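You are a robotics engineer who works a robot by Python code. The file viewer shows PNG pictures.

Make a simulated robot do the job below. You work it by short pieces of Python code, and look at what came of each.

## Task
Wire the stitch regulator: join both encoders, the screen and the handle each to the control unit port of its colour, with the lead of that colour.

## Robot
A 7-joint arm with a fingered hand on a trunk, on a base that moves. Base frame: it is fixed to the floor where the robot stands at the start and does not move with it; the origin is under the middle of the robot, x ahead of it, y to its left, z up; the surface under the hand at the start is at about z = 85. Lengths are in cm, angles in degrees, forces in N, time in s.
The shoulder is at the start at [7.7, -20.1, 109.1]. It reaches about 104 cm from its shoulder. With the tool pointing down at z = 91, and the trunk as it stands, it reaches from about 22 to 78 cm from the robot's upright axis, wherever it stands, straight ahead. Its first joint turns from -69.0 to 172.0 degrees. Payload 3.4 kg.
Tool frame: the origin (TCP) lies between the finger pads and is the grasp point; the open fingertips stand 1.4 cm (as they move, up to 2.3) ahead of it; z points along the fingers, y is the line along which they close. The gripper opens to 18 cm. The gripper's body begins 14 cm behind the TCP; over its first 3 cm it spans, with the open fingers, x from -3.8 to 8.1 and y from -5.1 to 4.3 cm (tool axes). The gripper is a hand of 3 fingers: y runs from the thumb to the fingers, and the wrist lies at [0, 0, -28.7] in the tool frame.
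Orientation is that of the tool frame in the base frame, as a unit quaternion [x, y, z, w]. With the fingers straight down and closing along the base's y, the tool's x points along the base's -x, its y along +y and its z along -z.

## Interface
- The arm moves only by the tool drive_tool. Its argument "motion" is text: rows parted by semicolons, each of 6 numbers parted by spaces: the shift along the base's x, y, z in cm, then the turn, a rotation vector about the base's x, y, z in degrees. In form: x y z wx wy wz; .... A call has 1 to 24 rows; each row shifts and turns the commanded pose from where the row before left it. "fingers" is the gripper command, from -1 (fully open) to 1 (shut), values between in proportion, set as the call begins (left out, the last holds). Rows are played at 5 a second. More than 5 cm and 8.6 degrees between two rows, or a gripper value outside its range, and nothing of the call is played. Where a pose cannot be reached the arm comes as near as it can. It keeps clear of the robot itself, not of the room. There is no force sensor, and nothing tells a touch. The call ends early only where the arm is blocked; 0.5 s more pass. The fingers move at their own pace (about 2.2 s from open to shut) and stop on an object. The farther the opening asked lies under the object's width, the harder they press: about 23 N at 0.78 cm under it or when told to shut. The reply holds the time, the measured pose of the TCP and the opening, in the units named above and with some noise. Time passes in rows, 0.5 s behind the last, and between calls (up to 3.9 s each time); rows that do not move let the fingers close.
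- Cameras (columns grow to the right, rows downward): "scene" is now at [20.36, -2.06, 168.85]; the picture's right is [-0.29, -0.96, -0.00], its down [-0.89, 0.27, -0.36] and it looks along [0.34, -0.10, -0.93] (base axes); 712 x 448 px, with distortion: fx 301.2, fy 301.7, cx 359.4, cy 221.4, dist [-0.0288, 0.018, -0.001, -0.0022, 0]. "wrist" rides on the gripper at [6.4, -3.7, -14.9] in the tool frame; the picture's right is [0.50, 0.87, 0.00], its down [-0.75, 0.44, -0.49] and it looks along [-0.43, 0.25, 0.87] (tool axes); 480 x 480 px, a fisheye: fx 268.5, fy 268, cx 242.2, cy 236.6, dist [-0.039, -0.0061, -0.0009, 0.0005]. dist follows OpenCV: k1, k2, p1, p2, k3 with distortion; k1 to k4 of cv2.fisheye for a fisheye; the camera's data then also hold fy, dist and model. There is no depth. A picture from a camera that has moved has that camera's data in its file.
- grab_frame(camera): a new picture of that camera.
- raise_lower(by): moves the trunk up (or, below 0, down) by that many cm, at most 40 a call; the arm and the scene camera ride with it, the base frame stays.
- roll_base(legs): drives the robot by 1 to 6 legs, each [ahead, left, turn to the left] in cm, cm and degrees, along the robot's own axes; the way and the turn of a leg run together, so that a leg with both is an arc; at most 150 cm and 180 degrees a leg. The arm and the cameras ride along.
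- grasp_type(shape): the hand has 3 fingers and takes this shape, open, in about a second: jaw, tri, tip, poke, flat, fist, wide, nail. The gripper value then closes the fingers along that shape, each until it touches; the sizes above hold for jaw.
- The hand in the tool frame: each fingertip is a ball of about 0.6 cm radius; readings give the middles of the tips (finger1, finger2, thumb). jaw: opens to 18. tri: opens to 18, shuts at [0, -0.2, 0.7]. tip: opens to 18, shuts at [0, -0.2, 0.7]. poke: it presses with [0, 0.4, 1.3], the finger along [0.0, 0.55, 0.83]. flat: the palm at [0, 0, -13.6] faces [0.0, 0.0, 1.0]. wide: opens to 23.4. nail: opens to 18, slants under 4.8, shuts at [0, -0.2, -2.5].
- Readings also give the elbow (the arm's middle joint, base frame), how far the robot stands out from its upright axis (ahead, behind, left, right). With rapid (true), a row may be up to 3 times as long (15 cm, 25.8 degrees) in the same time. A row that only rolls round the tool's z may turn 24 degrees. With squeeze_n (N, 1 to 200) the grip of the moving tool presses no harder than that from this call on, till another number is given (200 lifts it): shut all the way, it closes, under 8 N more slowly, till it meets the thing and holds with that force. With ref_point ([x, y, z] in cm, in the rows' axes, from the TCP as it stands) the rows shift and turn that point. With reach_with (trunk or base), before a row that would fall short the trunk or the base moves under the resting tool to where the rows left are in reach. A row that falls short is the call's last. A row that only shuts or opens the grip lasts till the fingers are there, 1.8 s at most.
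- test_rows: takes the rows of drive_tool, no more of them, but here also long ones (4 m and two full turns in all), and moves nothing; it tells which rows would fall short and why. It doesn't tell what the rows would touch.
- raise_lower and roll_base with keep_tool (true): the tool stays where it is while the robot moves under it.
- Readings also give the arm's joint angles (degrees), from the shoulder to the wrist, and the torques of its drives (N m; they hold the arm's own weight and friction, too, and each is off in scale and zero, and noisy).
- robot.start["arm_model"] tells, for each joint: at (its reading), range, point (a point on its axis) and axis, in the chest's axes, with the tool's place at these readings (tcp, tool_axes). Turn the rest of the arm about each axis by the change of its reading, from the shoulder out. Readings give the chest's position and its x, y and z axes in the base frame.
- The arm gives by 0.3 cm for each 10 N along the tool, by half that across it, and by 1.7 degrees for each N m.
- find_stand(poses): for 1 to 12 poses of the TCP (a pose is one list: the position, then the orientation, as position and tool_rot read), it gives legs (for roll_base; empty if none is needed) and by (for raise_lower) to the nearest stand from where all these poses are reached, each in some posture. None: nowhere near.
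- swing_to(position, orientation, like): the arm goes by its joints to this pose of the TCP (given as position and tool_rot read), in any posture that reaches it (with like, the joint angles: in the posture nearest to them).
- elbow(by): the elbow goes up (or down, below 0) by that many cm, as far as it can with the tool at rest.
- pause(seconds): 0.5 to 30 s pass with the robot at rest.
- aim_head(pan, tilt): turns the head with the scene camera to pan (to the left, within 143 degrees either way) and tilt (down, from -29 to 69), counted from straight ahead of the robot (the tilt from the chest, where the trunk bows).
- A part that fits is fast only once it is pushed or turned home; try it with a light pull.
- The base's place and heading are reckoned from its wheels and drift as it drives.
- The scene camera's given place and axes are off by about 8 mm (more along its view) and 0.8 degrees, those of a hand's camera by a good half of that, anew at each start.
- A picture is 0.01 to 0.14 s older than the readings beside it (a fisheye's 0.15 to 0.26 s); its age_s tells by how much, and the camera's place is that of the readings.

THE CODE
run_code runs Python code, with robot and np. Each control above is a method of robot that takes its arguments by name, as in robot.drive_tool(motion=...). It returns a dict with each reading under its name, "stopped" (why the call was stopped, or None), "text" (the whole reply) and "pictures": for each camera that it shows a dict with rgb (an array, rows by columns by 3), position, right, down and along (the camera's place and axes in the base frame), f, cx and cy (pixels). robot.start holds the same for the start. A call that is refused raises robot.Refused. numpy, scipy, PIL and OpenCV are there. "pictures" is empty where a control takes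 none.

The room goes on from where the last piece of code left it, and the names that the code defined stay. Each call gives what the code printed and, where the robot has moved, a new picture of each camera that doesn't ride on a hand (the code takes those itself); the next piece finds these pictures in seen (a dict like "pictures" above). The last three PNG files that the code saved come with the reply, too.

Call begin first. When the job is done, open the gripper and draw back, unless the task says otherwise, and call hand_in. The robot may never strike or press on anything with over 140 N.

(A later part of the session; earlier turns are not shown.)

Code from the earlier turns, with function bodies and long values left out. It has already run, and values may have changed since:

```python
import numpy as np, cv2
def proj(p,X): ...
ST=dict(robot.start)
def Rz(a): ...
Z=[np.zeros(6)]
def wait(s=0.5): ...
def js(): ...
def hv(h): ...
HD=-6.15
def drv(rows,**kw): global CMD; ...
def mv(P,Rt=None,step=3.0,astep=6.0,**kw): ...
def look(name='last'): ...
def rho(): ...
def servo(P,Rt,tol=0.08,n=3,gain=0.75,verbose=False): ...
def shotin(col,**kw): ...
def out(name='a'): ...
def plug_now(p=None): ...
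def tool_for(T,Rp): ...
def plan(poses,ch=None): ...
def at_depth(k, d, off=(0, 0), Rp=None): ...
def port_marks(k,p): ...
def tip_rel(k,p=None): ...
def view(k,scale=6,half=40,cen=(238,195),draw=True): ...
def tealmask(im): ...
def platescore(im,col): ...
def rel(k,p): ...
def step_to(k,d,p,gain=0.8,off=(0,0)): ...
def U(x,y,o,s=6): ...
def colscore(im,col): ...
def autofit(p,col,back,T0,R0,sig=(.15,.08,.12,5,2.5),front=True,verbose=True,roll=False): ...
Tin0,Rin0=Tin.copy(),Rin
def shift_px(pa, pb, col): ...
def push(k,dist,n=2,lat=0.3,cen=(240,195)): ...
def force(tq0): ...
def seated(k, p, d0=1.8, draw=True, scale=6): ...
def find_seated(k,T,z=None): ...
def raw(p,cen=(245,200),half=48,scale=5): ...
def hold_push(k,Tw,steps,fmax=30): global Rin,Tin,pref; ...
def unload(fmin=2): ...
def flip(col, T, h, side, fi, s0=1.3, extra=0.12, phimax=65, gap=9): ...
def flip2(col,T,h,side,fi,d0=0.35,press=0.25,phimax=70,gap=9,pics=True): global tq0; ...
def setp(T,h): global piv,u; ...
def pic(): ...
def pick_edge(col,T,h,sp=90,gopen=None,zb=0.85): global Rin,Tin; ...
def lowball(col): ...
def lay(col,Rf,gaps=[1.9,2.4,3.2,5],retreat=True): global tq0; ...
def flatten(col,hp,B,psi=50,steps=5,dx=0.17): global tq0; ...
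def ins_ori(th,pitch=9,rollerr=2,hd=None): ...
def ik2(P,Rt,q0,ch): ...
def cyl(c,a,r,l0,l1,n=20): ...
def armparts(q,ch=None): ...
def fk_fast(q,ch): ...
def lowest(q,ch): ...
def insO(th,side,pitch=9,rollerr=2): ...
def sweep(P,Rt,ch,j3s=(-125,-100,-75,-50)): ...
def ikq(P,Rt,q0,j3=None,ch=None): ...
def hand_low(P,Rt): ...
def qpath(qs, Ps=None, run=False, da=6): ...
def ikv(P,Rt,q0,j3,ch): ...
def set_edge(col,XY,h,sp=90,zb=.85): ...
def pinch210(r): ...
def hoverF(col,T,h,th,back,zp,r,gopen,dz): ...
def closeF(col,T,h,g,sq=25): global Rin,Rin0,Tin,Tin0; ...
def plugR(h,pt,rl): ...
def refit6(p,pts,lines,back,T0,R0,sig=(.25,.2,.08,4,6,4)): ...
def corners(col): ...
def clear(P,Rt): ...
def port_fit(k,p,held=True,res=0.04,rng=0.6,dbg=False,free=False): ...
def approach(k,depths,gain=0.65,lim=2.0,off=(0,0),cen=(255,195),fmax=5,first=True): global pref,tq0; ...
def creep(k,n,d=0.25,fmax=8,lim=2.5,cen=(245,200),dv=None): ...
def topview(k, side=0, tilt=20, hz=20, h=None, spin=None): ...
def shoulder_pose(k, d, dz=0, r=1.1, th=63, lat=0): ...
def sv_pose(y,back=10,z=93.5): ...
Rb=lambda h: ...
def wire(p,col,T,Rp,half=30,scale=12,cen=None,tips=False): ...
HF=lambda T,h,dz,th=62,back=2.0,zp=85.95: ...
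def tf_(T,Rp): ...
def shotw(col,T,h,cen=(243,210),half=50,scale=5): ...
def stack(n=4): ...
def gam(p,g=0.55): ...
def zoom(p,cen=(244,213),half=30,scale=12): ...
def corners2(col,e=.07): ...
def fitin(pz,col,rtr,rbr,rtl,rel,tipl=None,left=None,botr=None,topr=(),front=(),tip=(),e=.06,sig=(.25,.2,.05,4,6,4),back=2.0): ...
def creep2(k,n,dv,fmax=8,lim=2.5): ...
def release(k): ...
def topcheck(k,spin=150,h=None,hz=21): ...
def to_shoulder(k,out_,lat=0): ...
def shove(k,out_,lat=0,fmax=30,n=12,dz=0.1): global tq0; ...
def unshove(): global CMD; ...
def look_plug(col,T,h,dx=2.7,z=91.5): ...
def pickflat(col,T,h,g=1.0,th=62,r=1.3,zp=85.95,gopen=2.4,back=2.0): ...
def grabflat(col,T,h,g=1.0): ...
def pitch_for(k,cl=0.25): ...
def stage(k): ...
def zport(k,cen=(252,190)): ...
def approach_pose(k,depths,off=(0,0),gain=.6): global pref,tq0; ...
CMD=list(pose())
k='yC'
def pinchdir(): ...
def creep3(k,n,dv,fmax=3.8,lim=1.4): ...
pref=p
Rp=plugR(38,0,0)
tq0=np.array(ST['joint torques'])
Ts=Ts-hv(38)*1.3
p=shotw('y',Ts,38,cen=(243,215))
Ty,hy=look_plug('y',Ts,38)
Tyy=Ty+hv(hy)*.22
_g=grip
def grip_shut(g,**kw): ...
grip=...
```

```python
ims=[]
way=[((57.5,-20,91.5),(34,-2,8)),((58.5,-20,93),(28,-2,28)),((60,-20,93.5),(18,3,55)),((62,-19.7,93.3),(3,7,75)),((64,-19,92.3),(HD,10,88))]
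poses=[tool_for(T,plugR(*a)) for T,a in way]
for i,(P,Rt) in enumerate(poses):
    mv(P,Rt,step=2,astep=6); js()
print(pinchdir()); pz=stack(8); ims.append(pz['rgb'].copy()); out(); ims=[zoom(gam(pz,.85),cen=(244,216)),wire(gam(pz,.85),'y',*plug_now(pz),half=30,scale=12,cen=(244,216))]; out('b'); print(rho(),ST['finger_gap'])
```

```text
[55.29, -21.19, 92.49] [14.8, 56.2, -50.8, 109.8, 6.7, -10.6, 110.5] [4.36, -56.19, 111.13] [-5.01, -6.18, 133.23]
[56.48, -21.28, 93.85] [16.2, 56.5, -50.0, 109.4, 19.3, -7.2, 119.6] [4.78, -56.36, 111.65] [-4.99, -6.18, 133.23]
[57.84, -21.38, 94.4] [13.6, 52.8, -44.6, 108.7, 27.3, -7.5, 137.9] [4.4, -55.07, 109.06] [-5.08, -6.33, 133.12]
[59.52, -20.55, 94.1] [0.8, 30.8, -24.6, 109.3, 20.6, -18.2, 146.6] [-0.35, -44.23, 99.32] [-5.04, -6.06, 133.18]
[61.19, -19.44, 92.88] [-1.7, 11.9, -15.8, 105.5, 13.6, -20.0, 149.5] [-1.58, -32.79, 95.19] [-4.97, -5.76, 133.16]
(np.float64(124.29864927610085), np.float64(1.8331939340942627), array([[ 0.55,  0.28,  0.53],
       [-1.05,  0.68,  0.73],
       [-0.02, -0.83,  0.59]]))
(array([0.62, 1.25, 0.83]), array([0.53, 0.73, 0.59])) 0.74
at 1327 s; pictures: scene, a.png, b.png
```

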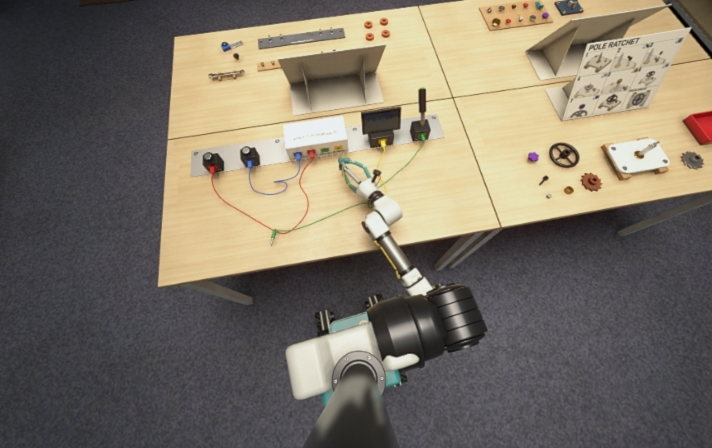

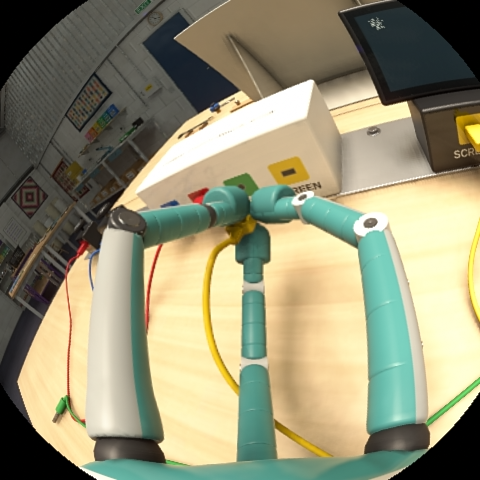

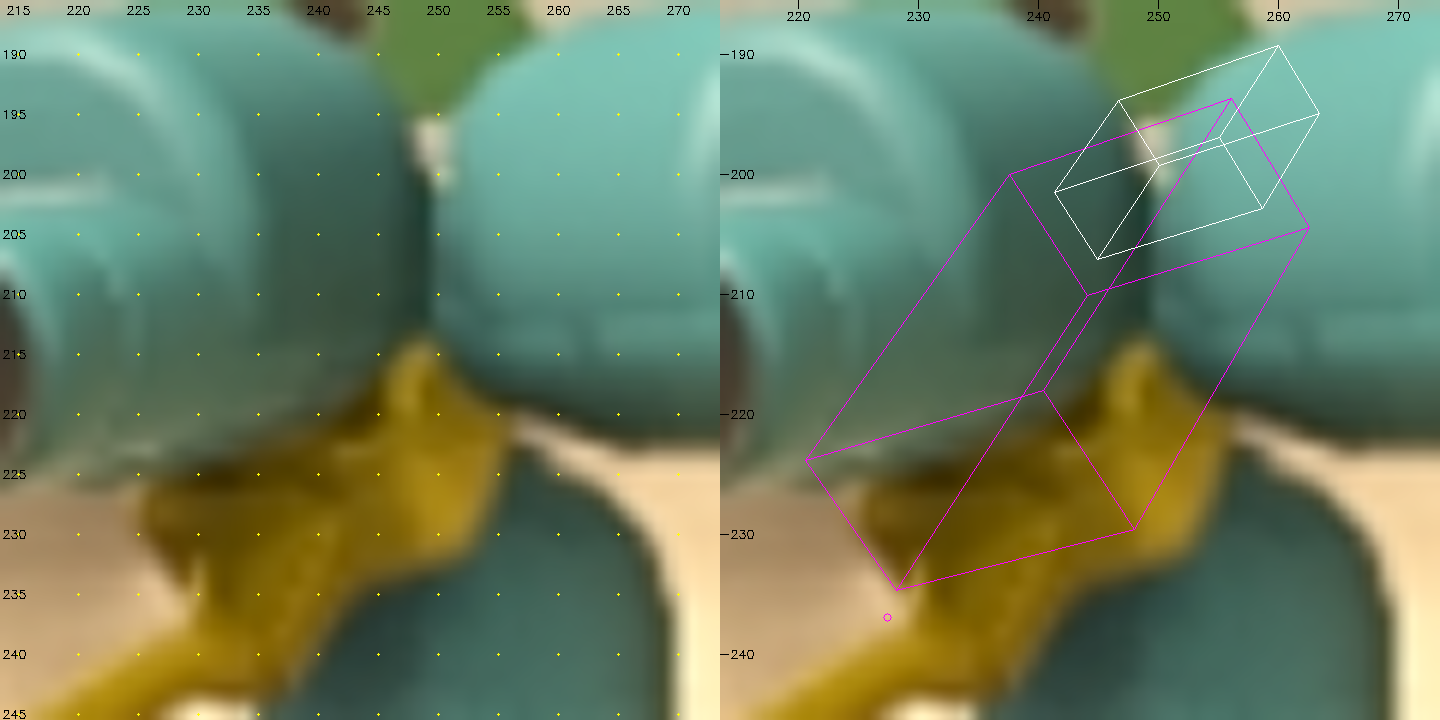

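```python
ims=[]
Tin,Rin=fitin(pz,'y',(246,222),(252,231.8),(224.7,227.3),(233.5,241.5),None,(229,234.7),(255.8,221.3),[(248.2,215.5)],[(250,199.5)],[],e=.05,back=1.95,sig=(.25,.25,.12,4,8,4))
print('pinch in plug',Rin.inv().apply(np.mean(ST['fingertips'][1:],0)-Tin),'f1',Rin.inv().apply(np.array(ST['fingertips'][0])-Tin))
out('b'); ims=[]
pt=pitch_for(k); print('pitch',pt); RI=plugR(HD,pt,90)
P,Rt=at_depth(k,-4,off=(0,1.0),Rp=RI); plan([(P,Rt),at_depth(k,1,Rp=RI)]); mv(P,Rt,step=1.5,astep=4); servo(*at_depth(k,-2.6,off=(-.15,0.1),Rp=RI),n=2); js(); print(lowest(ST['joint angles'],None))
p=approach(k,[-1.8,-1.1,-.6,-.25],cen=(250,198),off=(-.17,.07)); print(shift_px(pz,p,'y'),ST['fingertips']); out()
```

```text
refit dx,dy,dz,pitchdown,yaw,roll [-0.11 -0.09 -0.23 -2.55  6.53  3.19] res [-0.52 -0.55  0.38  0.92 -0.76  0.65  0.   -1.25 -0.29 -0.98  0.07  0.75]
tip in tool [0.16 0.2  3.48] axis [0.3  0.12 0.95]
pinch in plug [-1.86 -0.19  0.03] f1 [-1.62 -1.28  0.32]
pitch 4.5
[ 64.  -19.8  91. ] [  1.  -4.  -5.  99.  21. -19. 124.] 0.0 0.0 [ -0.15 -22.77  94.81]
[ 69.  -20.3  90. ] [  8.  -3.  -4.  89.  26. -17. 121.] 0.0 0.0 [  4.81 -23.35  95.56]
[65.32, -19.95, 90.04] [2.1, 1.2, -11.2, 93.5, 6.8, -12.8, 143.8] [1.27, -25.98, 94.8] [-5.03, -5.9, 133.05]
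4.184866837050265
tip depth,left,up [-2.53 -0.07  0.08] cmd-meas [ 0.1  -0.1  -0.17] gap 0.75 tq [10.94, 0.11, 0.27, 9.67, -0.69, 0.75, -0.13]
  rel [-2.53  0.01 -0.01]
tip depth,left,up [-1.89 -0.15  0.14] cmd-meas [ 0.19 -0.14 -0.19] gap 0.75 tq [11.08, -1.14, 0.52, 9.32, -0.78, 0.77, -0.17]
  rel [-1.89 -0.06  0.1 ] shift [0. 0.] 0.99 F [0. 0. 0.]
tip depth,left,up [-1.11 -0.19 -0.06] cmd-meas [ 0.2  -0.19  0.  ] gap 0.75 tq [11.42, -0.58, 0.6, 9.8, -0.83, 0.82, -0.15]
  rel [-1.11 -0.12  0.01] shift [0. 0.] 0.99 F [-0.33 -0.37  0.59]
tip depth,left,up [-0.56 -0.2   0.05] cmd-meas [ 0.16 -0.2  -0.07] gap 0.75 tq [11.68, -0.55, 0.49, 9.53, -0.77, 0.76, -0.09]
  rel [-0.56 -0.23  0.03] shift [0.25 0.  ] 1.0 F [1.06 0.02 0.09]
tip depth,left,up [-0.26 -0.1   0.21] cmd-meas [ 0.16 -0.27 -0.21] gap 0.75 tq [11.84, -0.28, 0.45, 9.36, -0.81, 0.78, -0.11]
  rel [-0.26 -0.16  0.13] shift [0. 0.] 0.99 F [ 1.72  0.04 -0.1 ]
(array([0.25, 0.25]), 0.9908479452133179) [[0.55, 0.28, 0.53], [-0.92, 0.72, 0.68], [-0.05, -0.64, 0.64]]
at 1336 s; pictures: scene, b.png, a.png
```

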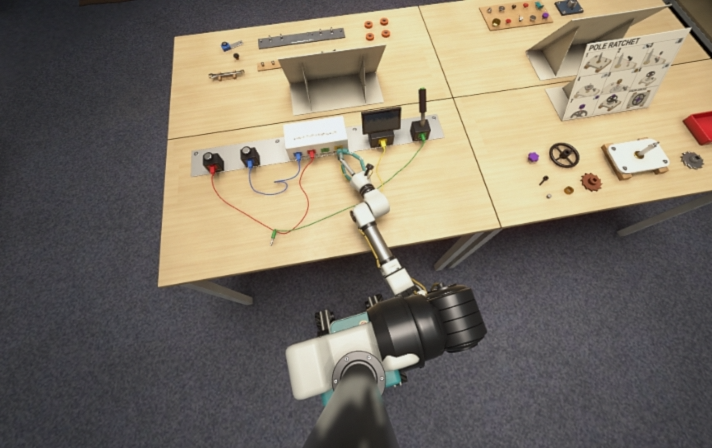

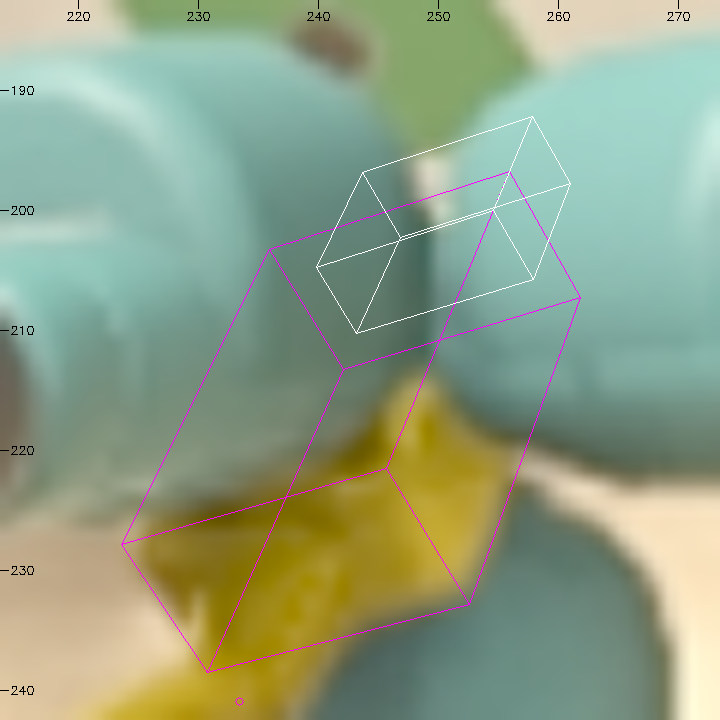

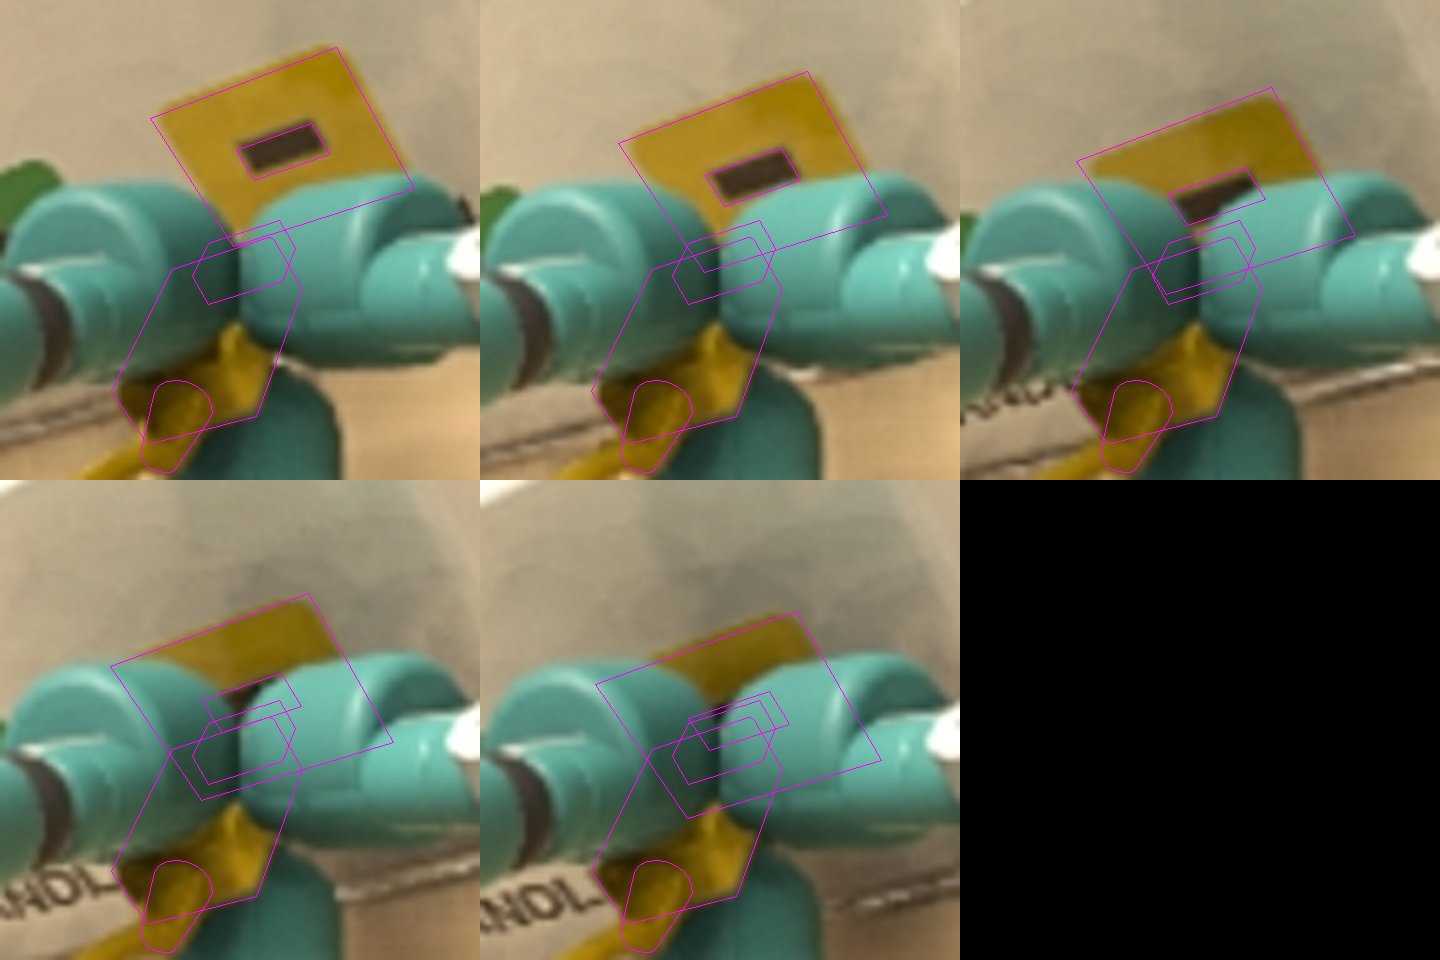

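```python
ims=[]
tq0=np.array(ST['joint torques'])
def creep4(k,n,dv,fmax=5,lim=1.6):
    for i in range(n):
        drv([np.r_[dv/2,0,0,0]]*2); wait(.5); p=look(); ims.append(zoom(gam(p,.75),cen=(246,210),half=40,scale=6)); F=force(tq0); sp,vv=shift_px(pref,p,k[0])
        print('tip',tip_rel(k,p),'rel',rel(k,p)[1:],'F',F,'slip',sp,round(vv,2),'gap',ST['finger_gap'])
        if F[0]>fmax or abs(F[2])>8 or np.linalg.norm(sp)>lim: print('stop'); break
    return p
p=creep4(k,5,hv(HD)*.15+np.array([0,0,-.01])); print(ST['fingertips']); out()
```

```text
tip [-0.05 -0.25  0.04] rel [-0.19  0.09] F [-0.79 -0.31  0.48] slip [0. 0.] 0.99 gap 0.75
tip [ 0.09 -0.13  0.19] rel [-0.18  0.1 ] F [ 0.81 -0.06 -0.09] slip [0. 0.] 0.99 gap 0.75
tip [ 0.12 -0.24  0.14] rel [-0.31  0.13] F [ 2.27 -0.25 -0.41] slip [0.25 0.25] 0.98 gap 0.76
tip [ 0.09 -0.27  0.08] rel [-0.32  0.17] F [ 6.23  0.38 -1.03] slip [0.25 0.25] 0.98 gap 0.77
stop
[[0.4, 0.13, 0.55], [-1.01, 0.73, 0.72], [-0.05, -0.64, 0.64]]
at 1341 s; pictures: scene, a.png
```

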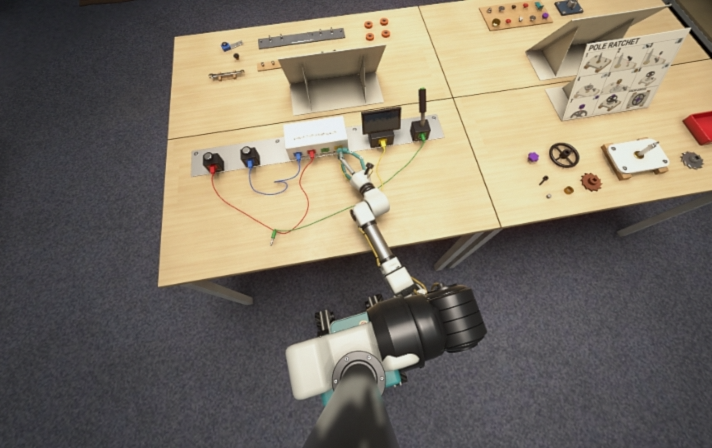

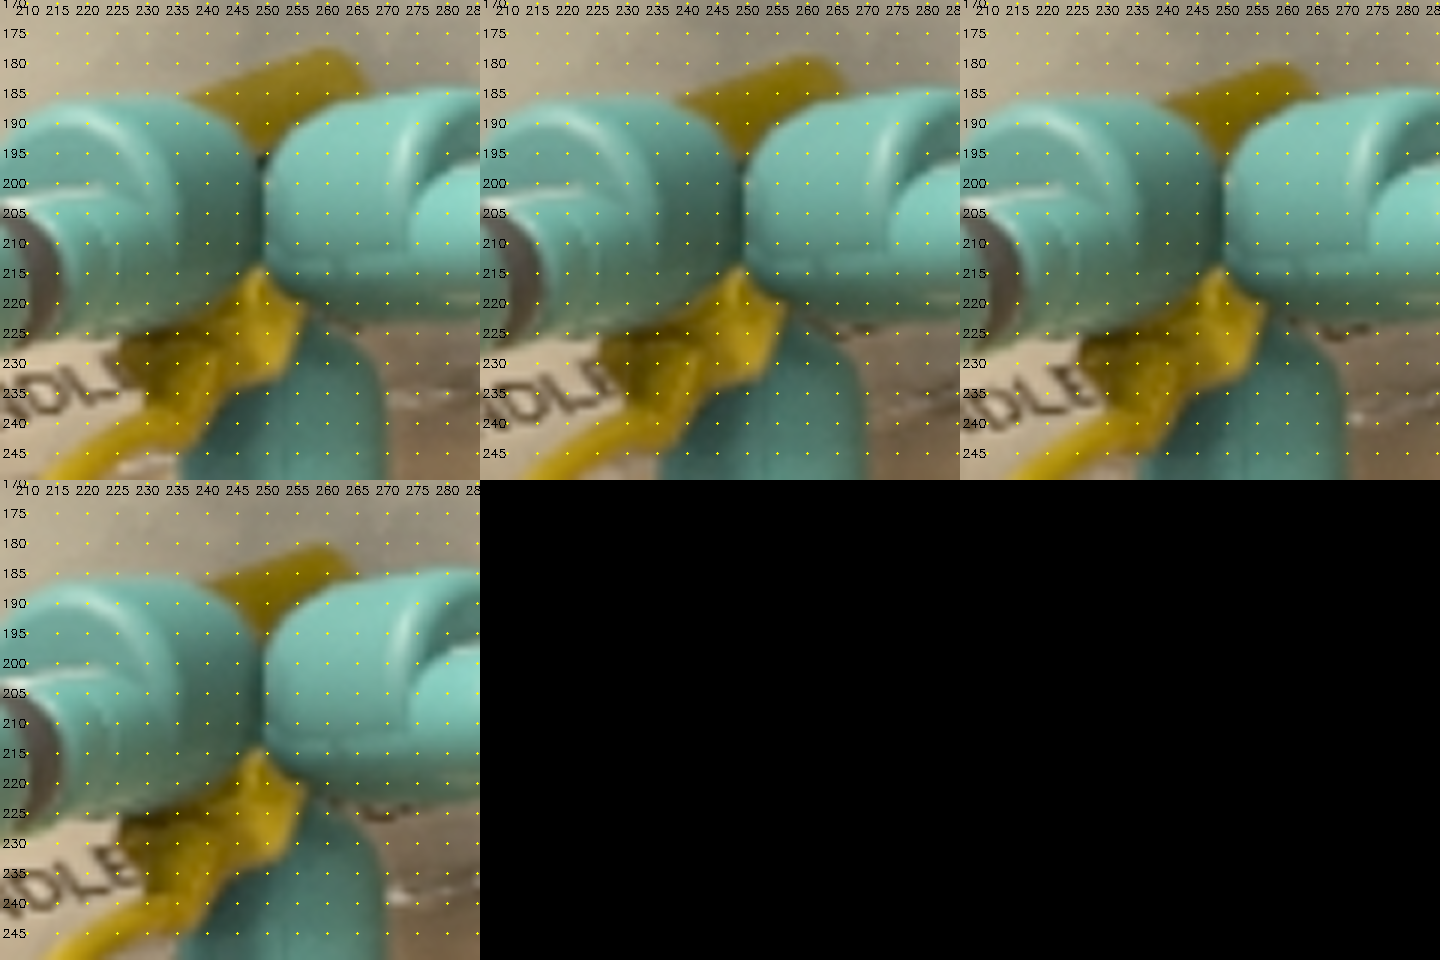

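```python
ims=[]
p=creep4(k,3,hv(HD+90)*.08+np.array([0,0,-.045]),fmax=9,lim=2); print(ST['fingertips']); out()
```

```text
tip [ 0.11 -0.29  0.05] rel [-0.27  0.11] F [ 6.98  0.23 -1.01] slip [0.  0.5] 0.97 gap 0.75
tip [ 0.15 -0.12 -0.06] rel [-0.17  0.04] F [ 6.19  0.76 -0.71] slip [0.   0.75] 0.96 gap 0.76
tip [ 0.1  -0.16 -0.  ] rel [-0.13  0.04] F [ 6.1   1.37 -1.2 ] slip [0.  0.5] 0.96 gap 0.76
[[0.4, 0.13, 0.55], [-1.01, 0.73, 0.72], [-0.05, -0.64, 0.64]]
at 1344 s; pictures: scene, a.png
```

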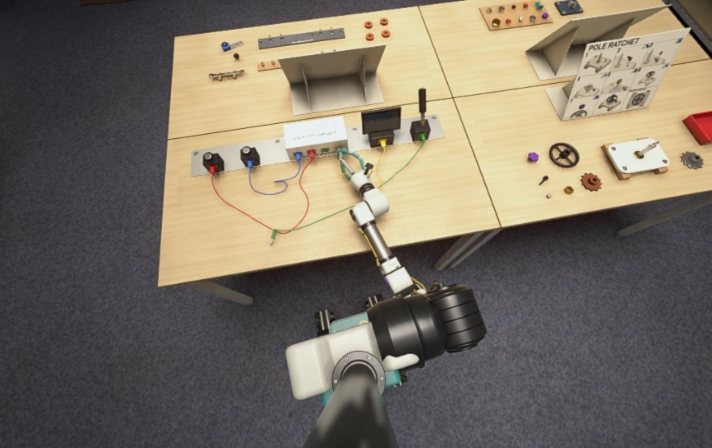

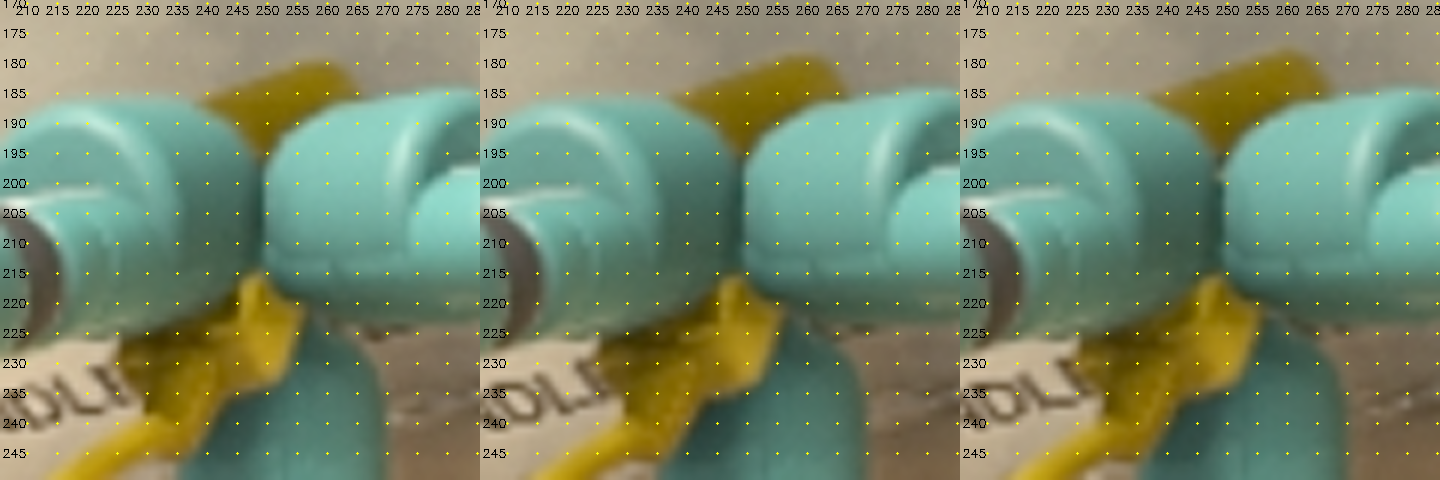

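```python
ims=[]
drv([np.r_[-hv(HD)*.3,0,0,0]]*2); wait(.5); drv(Z,squeeze_n=16); wait(.5)
p=stack(4); ims.append(zoom(gam(p,.85),cen=(244,216),half=30,scale=8)); print(shift_px(pz,p,'y'),pinchdir(),tip_rel(k,p),rel(k,p)); out()
ims=[zoom(gam(pz,.85),cen=(244,216)),zoom(gam(p,.85),cen=(244,216))]; out('b')
```

```text
(array([0.75, 0.5 ]), 0.9673968553543091) (np.float64(122.44470325921145), np.float64(1.6589454481688057), array([[ 0.35,  0.17,  0.62],
       [-0.91,  0.71,  0.66],
       [-0.02, -0.69,  0.66]])) [-0.28 -0.04 -0.05] [-0.28 -0.05 -0.05]
at 1348 s; pictures: scene, a.png, b.png
```

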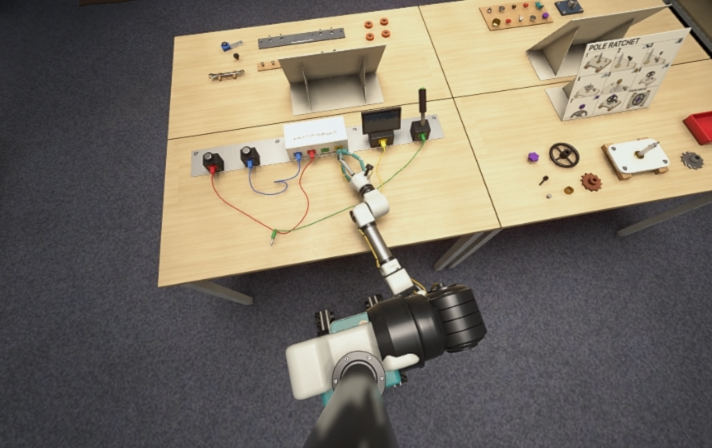

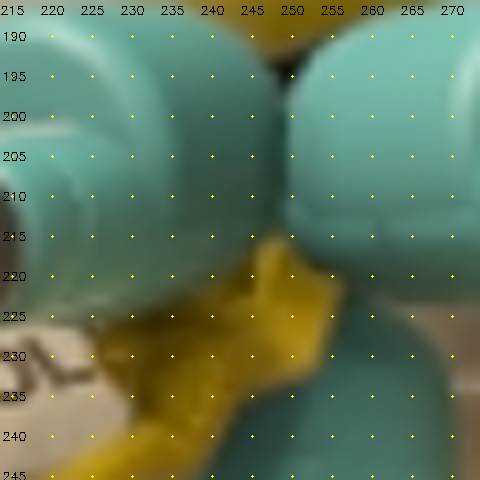

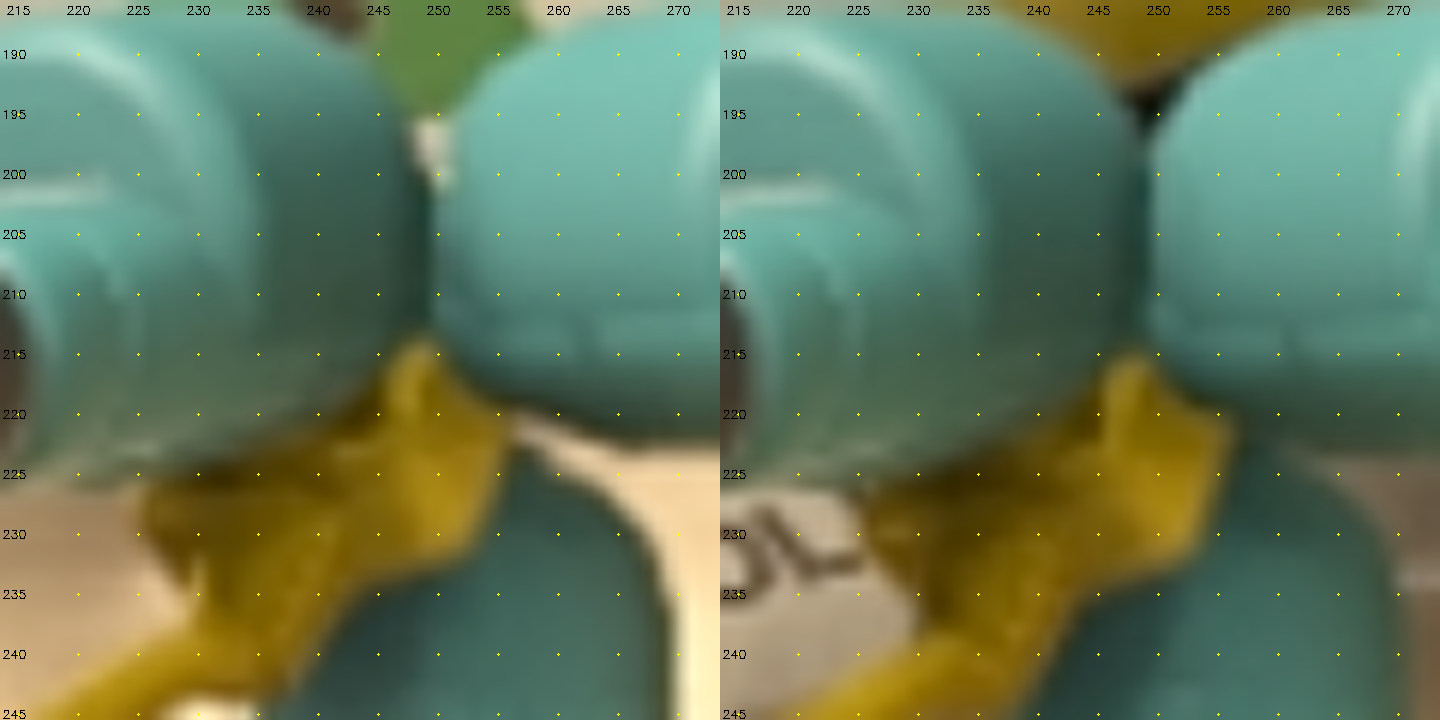

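```python
ims=[]
pref=p
drv([np.r_[hv(HD)*.05-hv(HD+90)*.02+[0,0,.1],0,0,0]]); wait(.5); tq0=np.array(ST['joint torques'])
p=creep4(k,5,hv(HD)*.14,fmax=5,lim=2); print(ST['fingertips']); out()
```

```text
tip [-0.09  0.06  0.08] rel [0.01 0.06] F [ 0.27 -0.03 -0.1 ] slip [0. 0.] 1.0 gap 0.72
tip [0.06 0.02 0.07] rel [0.01 0.08] F [ 1.17  0.55 -0.29] slip [0. 0.] 1.0 gap 0.72
tip [ 0.12 -0.01 -0.04] rel [0.   0.01] F [ 2.76  1.22 -0.06] slip [-0.25  0.  ] 0.99 gap 0.72
tip [0.24 0.08 0.04] rel [-0.02  0.11] F [2.86 1.01 0.76] slip [-0.5   1.25] 0.99 gap 0.73
tip [ 0.29  0.06 -0.01] rel [-0.03  0.09] F [6.31 2.7  0.08] slip [0.25 1.25] 0.99 gap 0.73
stop
[[0.28, 0.19, 0.5], [-0.92, 0.73, 0.72], [-0.02, -0.69, 0.66]]
at 1355 s; pictures: scene, a.png
```

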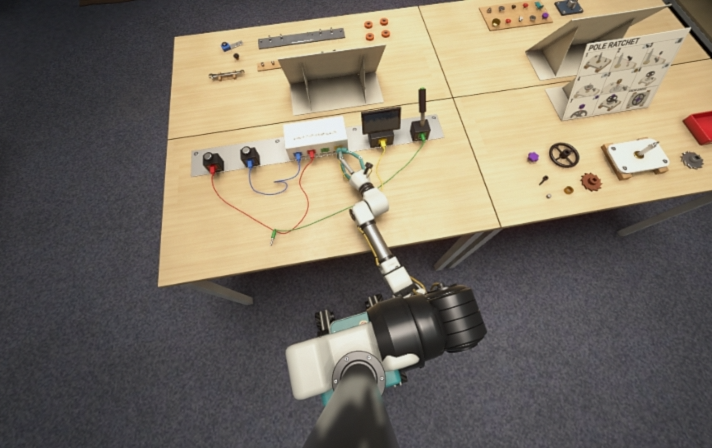

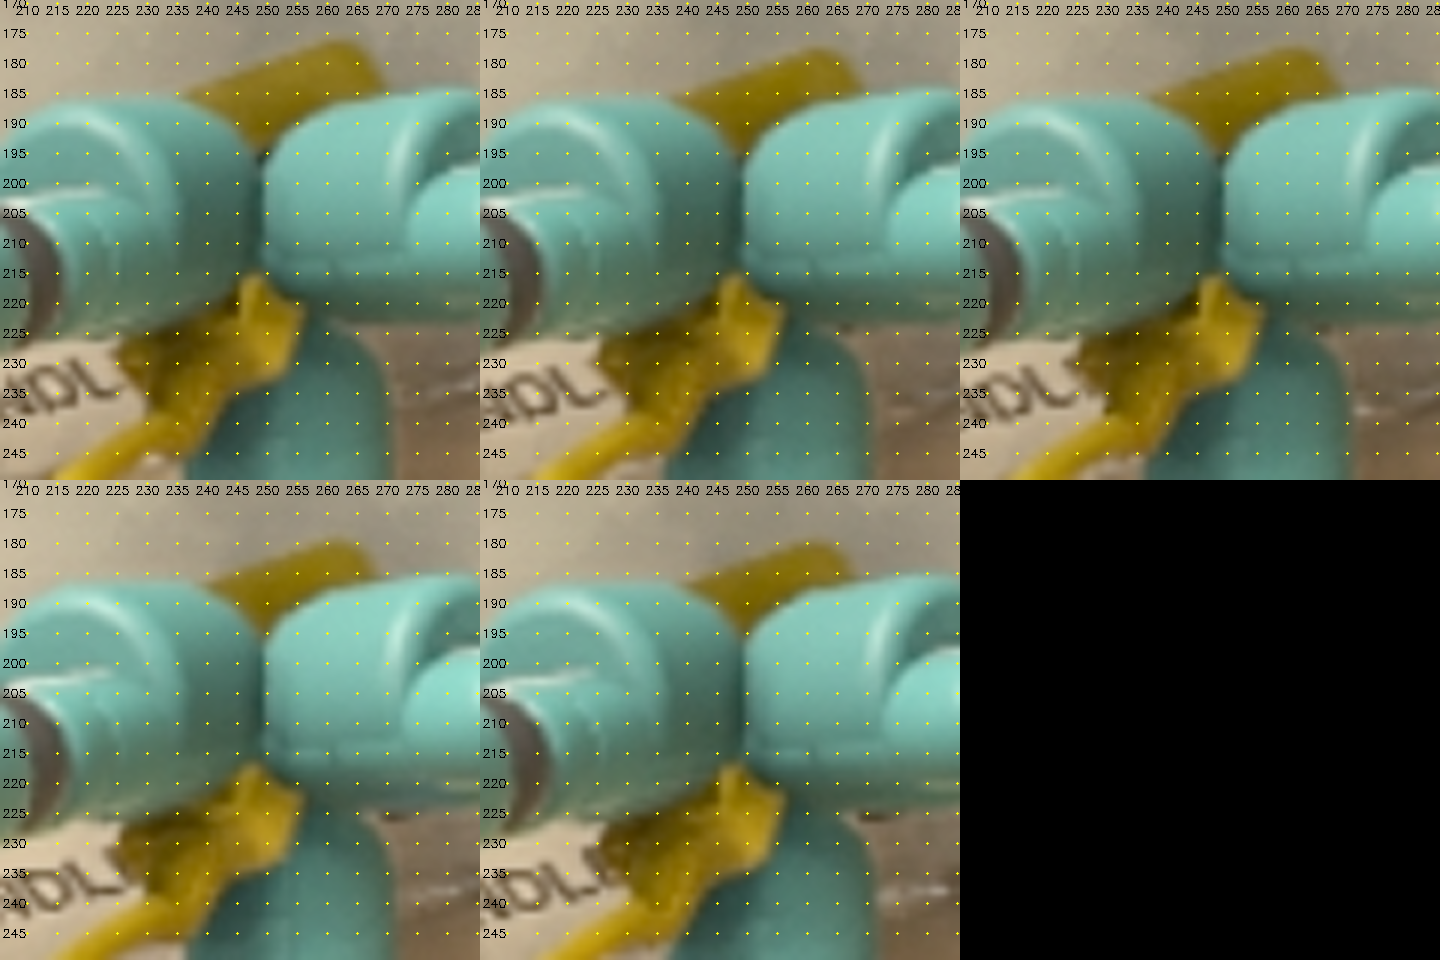

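```python
ims=[]
p=creep4(k,3,-hv(HD+90)*.09,fmax=9,lim=3); print(ST['fingertips']); out()
```

```text
tip [ 0.39 -0.03  0.1 ] rel [-0.01  0.03] F [4.2  1.44 0.04] slip [0.  1.5] 0.99 gap 0.71
tip [ 0.33 -0.23  0.05] rel [-0.16  0.11] F [4.26 0.22 0.07] slip [0.25 1.5 ] 0.99 gap 0.71
tip [ 0.35 -0.29  0.08] rel [-0.21  0.09] F [ 2.94 -1.61  0.6 ] slip [0.25 1.5 ] 0.98 gap 0.71
[[0.29, 0.23, 0.53], [-0.92, 0.73, 0.72], [-0.02, -0.69, 0.66]]
at 1358 s; pictures: scene, a.png
```

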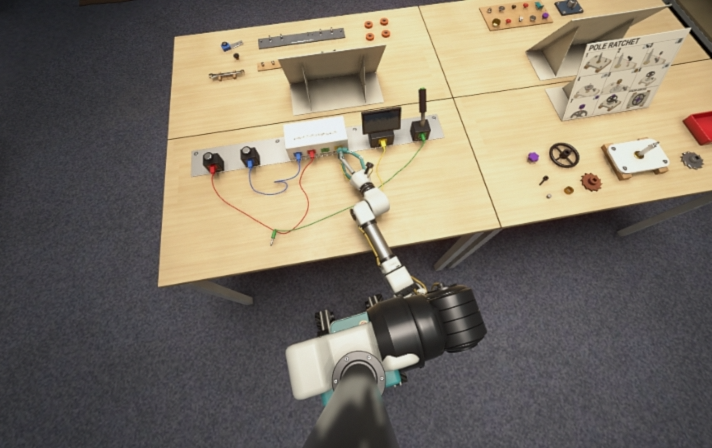

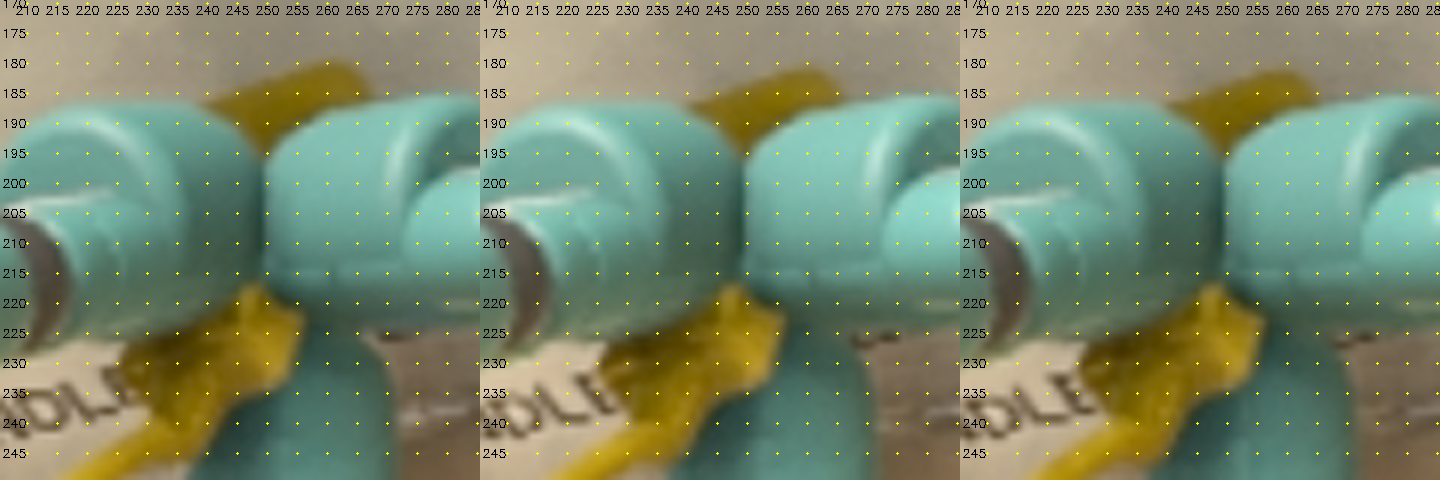

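```python
ims=[]
drv([np.r_[hv(HD+90)*.07,0,0,0]],squeeze_n=22); wait(.5); pref=look()
p=creep4(k,6,hv(HD)*.16+np.array([0,0,-.015]),fmax=17,lim=3); print(ST['fingertips']); out()
```

```text
tip [ 0.42 -0.32  0.05] rel [-0.26  0.07] F [ 6.56  0.71 -0.16] slip [0.5  0.25] 0.99 gap 0.82
tip [ 0.46 -0.24  0.06] rel [-0.26  0.03] F [ 6.71  0.37 -0.21] slip [0.5  0.25] 0.99 gap 0.82
tip [ 0.57 -0.34 -0.02] rel [-0.23 -0.03] F [12.63  1.65 -0.96] slip [0.5 1. ] 0.98 gap 0.85
tip [ 0.72 -0.38 -0.14] rel [-0.22 -0.1 ] F [13.67  2.42  0.38] slip [0.5 1.5] 0.96 gap 0.89
tip [ 0.61 -0.29 -0.15] rel [-0.38 -0.01] F [17.42  3.24 -0.6 ] slip [0.25 2.5 ] 0.92 gap 0.93
stop
[[0.13, 0.24, 0.45], [-0.8, 0.98, 0.78], [0.09, -0.55, 0.46]]
at 1364 s; pictures: scene, a.png
```

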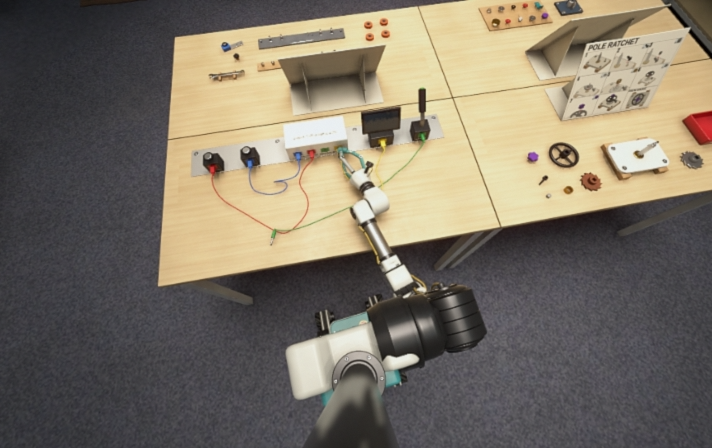

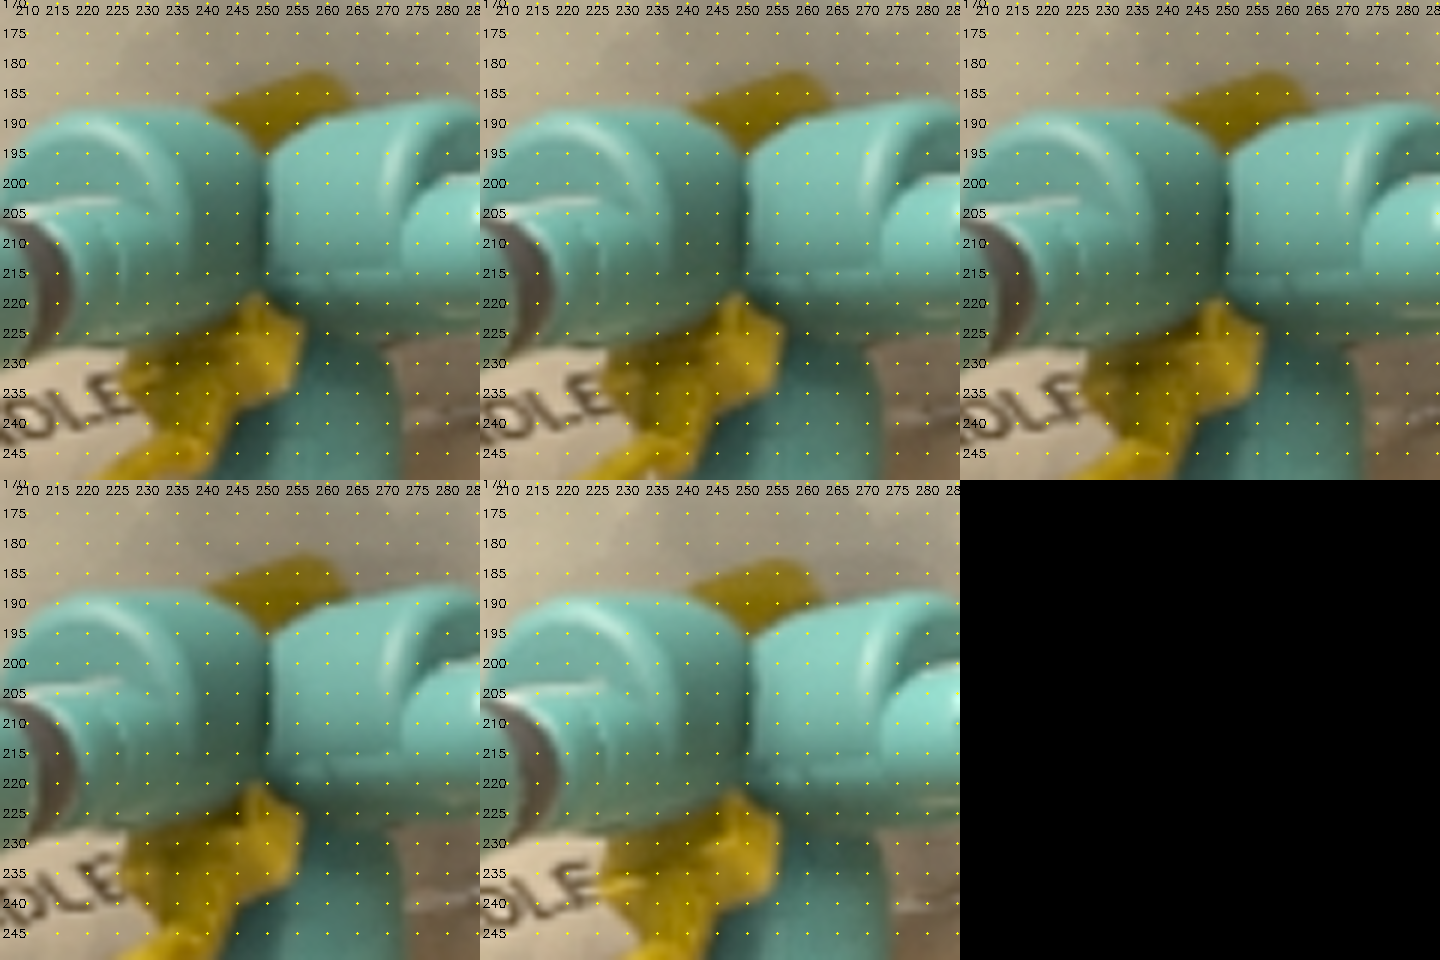

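```python
ims=[]
for i in range(3):
    F=force(tq0)
    if F[0]<6.5: break
    drv([np.r_[-hv(HD)*min(.3,(F[0]-4.5)/25),0,0,0]]); wait(.5); print(force(tq0))
p=stack(8); print(tip_rel(k,p),rel(k,p),pinchdir())
ims=[zoom(gam(p,.85),cen=(244,218)),wire(gam(p,.85),'y',*plug_now(p),half=30,scale=12,cen=(244,218))]; out(); pz2=p
```

```text
[10.7   2.96 -0.43]
[ 5.45  1.87 -0.02]
[ 0.53 -0.35 -0.12] [ 0.53 -0.34 -0.01] (np.float64(118.9183480431863), np.float64(1.6575282803017268), array([[ 0.13,  0.24,  0.45],
       [-0.8 ,  0.98,  0.78],
       [-0.01, -0.45,  0.5 ]]))
at 1368 s; pictures: scene, a.png
```

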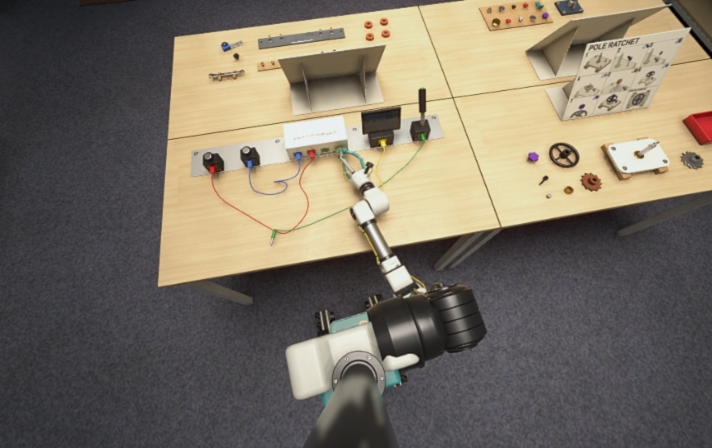

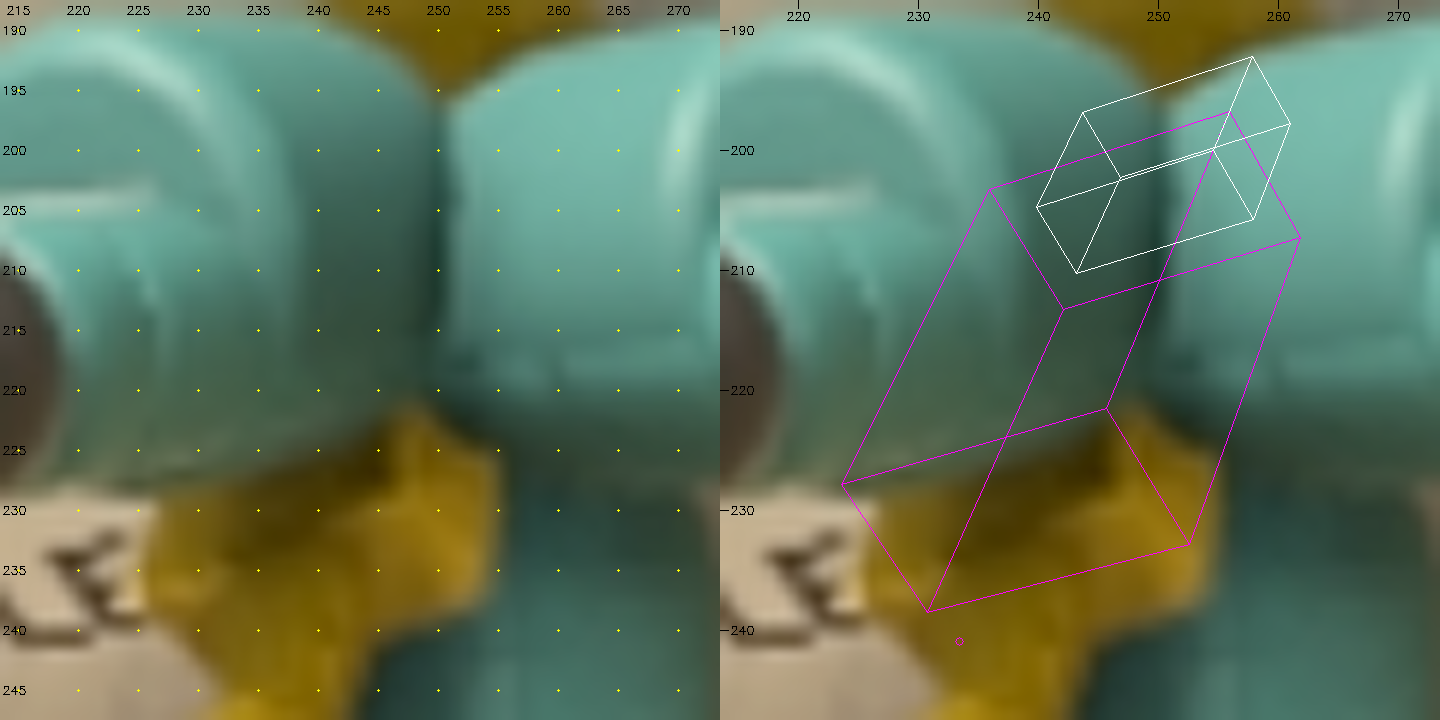

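```python
ims=[]
X,_,_=port_fit(k,pz2); uvh=proj(pz2,X)[0]; print(X,uvh)
C=corners2('y',.05)
def fitmouth(p,pts,lines,dep=.22,useX=True):
    X,_,_=port_fit(k,p); uvh=proj(p,X)[0]
    Ta,Ra=refit6(p,pts+([([1.05-dep,0,0],tuple(uvh))] if useX else []),lines,1.7,Tin0,Rin0,sig=(.4,.3,.35,10,20,5)); P,Rc=p['ct']
    Rw=Rc*Ra; Tw=P+Rc.apply(Ta); e=Tw+Rw.apply([1.05,0,0])-X
    print(' world yaw,pitch,roll rel. port',(Rz(-HD)*Rw).as_euler('ZYX',degrees=True),'tip',e@hv(HD),e@hv(HD+90),e[2],'pinch in plug',Ra.inv().apply(np.mean(ST['fingertips'][1:],0)-Ta))
    ims.append(wire(gam(p,.85),'y',Tw,Rw,half=30,scale=12,cen=(244,218))); return Ta,Ra
pts=[(C['rtr'],(247,228.5)),(C['rbr'],(253.8,237.3)),(C['rtl'],(225.3,236.7))]
lines=[(C['rtl'],C['ftl'],(226.7,229.3)),(C['rbr'],C['fbr'],(255,226.5)),(C['rtr'],C['ftr'],(247.3,223)),(C['rtl'],C['rbl'],(231,244.5)),(C['rbl'],C['rbr'],(246,240.3))]
Ta,Ra=fitmouth(pz2,pts,lines); Tb,Rb_=fitmouth(pz2,pts,lines,useX=False); out()
```

```text
[ 71.4  -19.68  89.29] [246.65 202.9 ]
refit dx,dy,dz,pitchdown,yaw,roll [-0.39  0.05 -0.47 -7.83 11.94  0.37] res [-0.88 -0.47 -0.14  0.78 -0.67 -0.51 -0.68  0.07  0.02 -0.7  -0.06  1.02 -0.52]
 world yaw,pitch,roll rel. port [ 5.57 -0.44 -2.02] tip 0.22673275027221076 0.061453394782182695 0.005672123752233915 pinch in plug [-1.57 -0.63  0.03]
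refit dx,dy,dz,pitchdown,yaw,roll [-0.37  0.11 -0.49 -8.58 14.    0.59] res [-0.38 -0.6   0.17  0.48 -0.47 -0.01  0.33  0.14 -0.14  0.79 -0.55]
 world yaw,pitch,roll rel. port [ 7.64 -1.11 -1.53] tip 0.23829897899832742 0.2095408790425226 0.018515882305521814 pinch in plug [-1.63 -0.68  0.05]
at 1368 s; pictures: a.png
```

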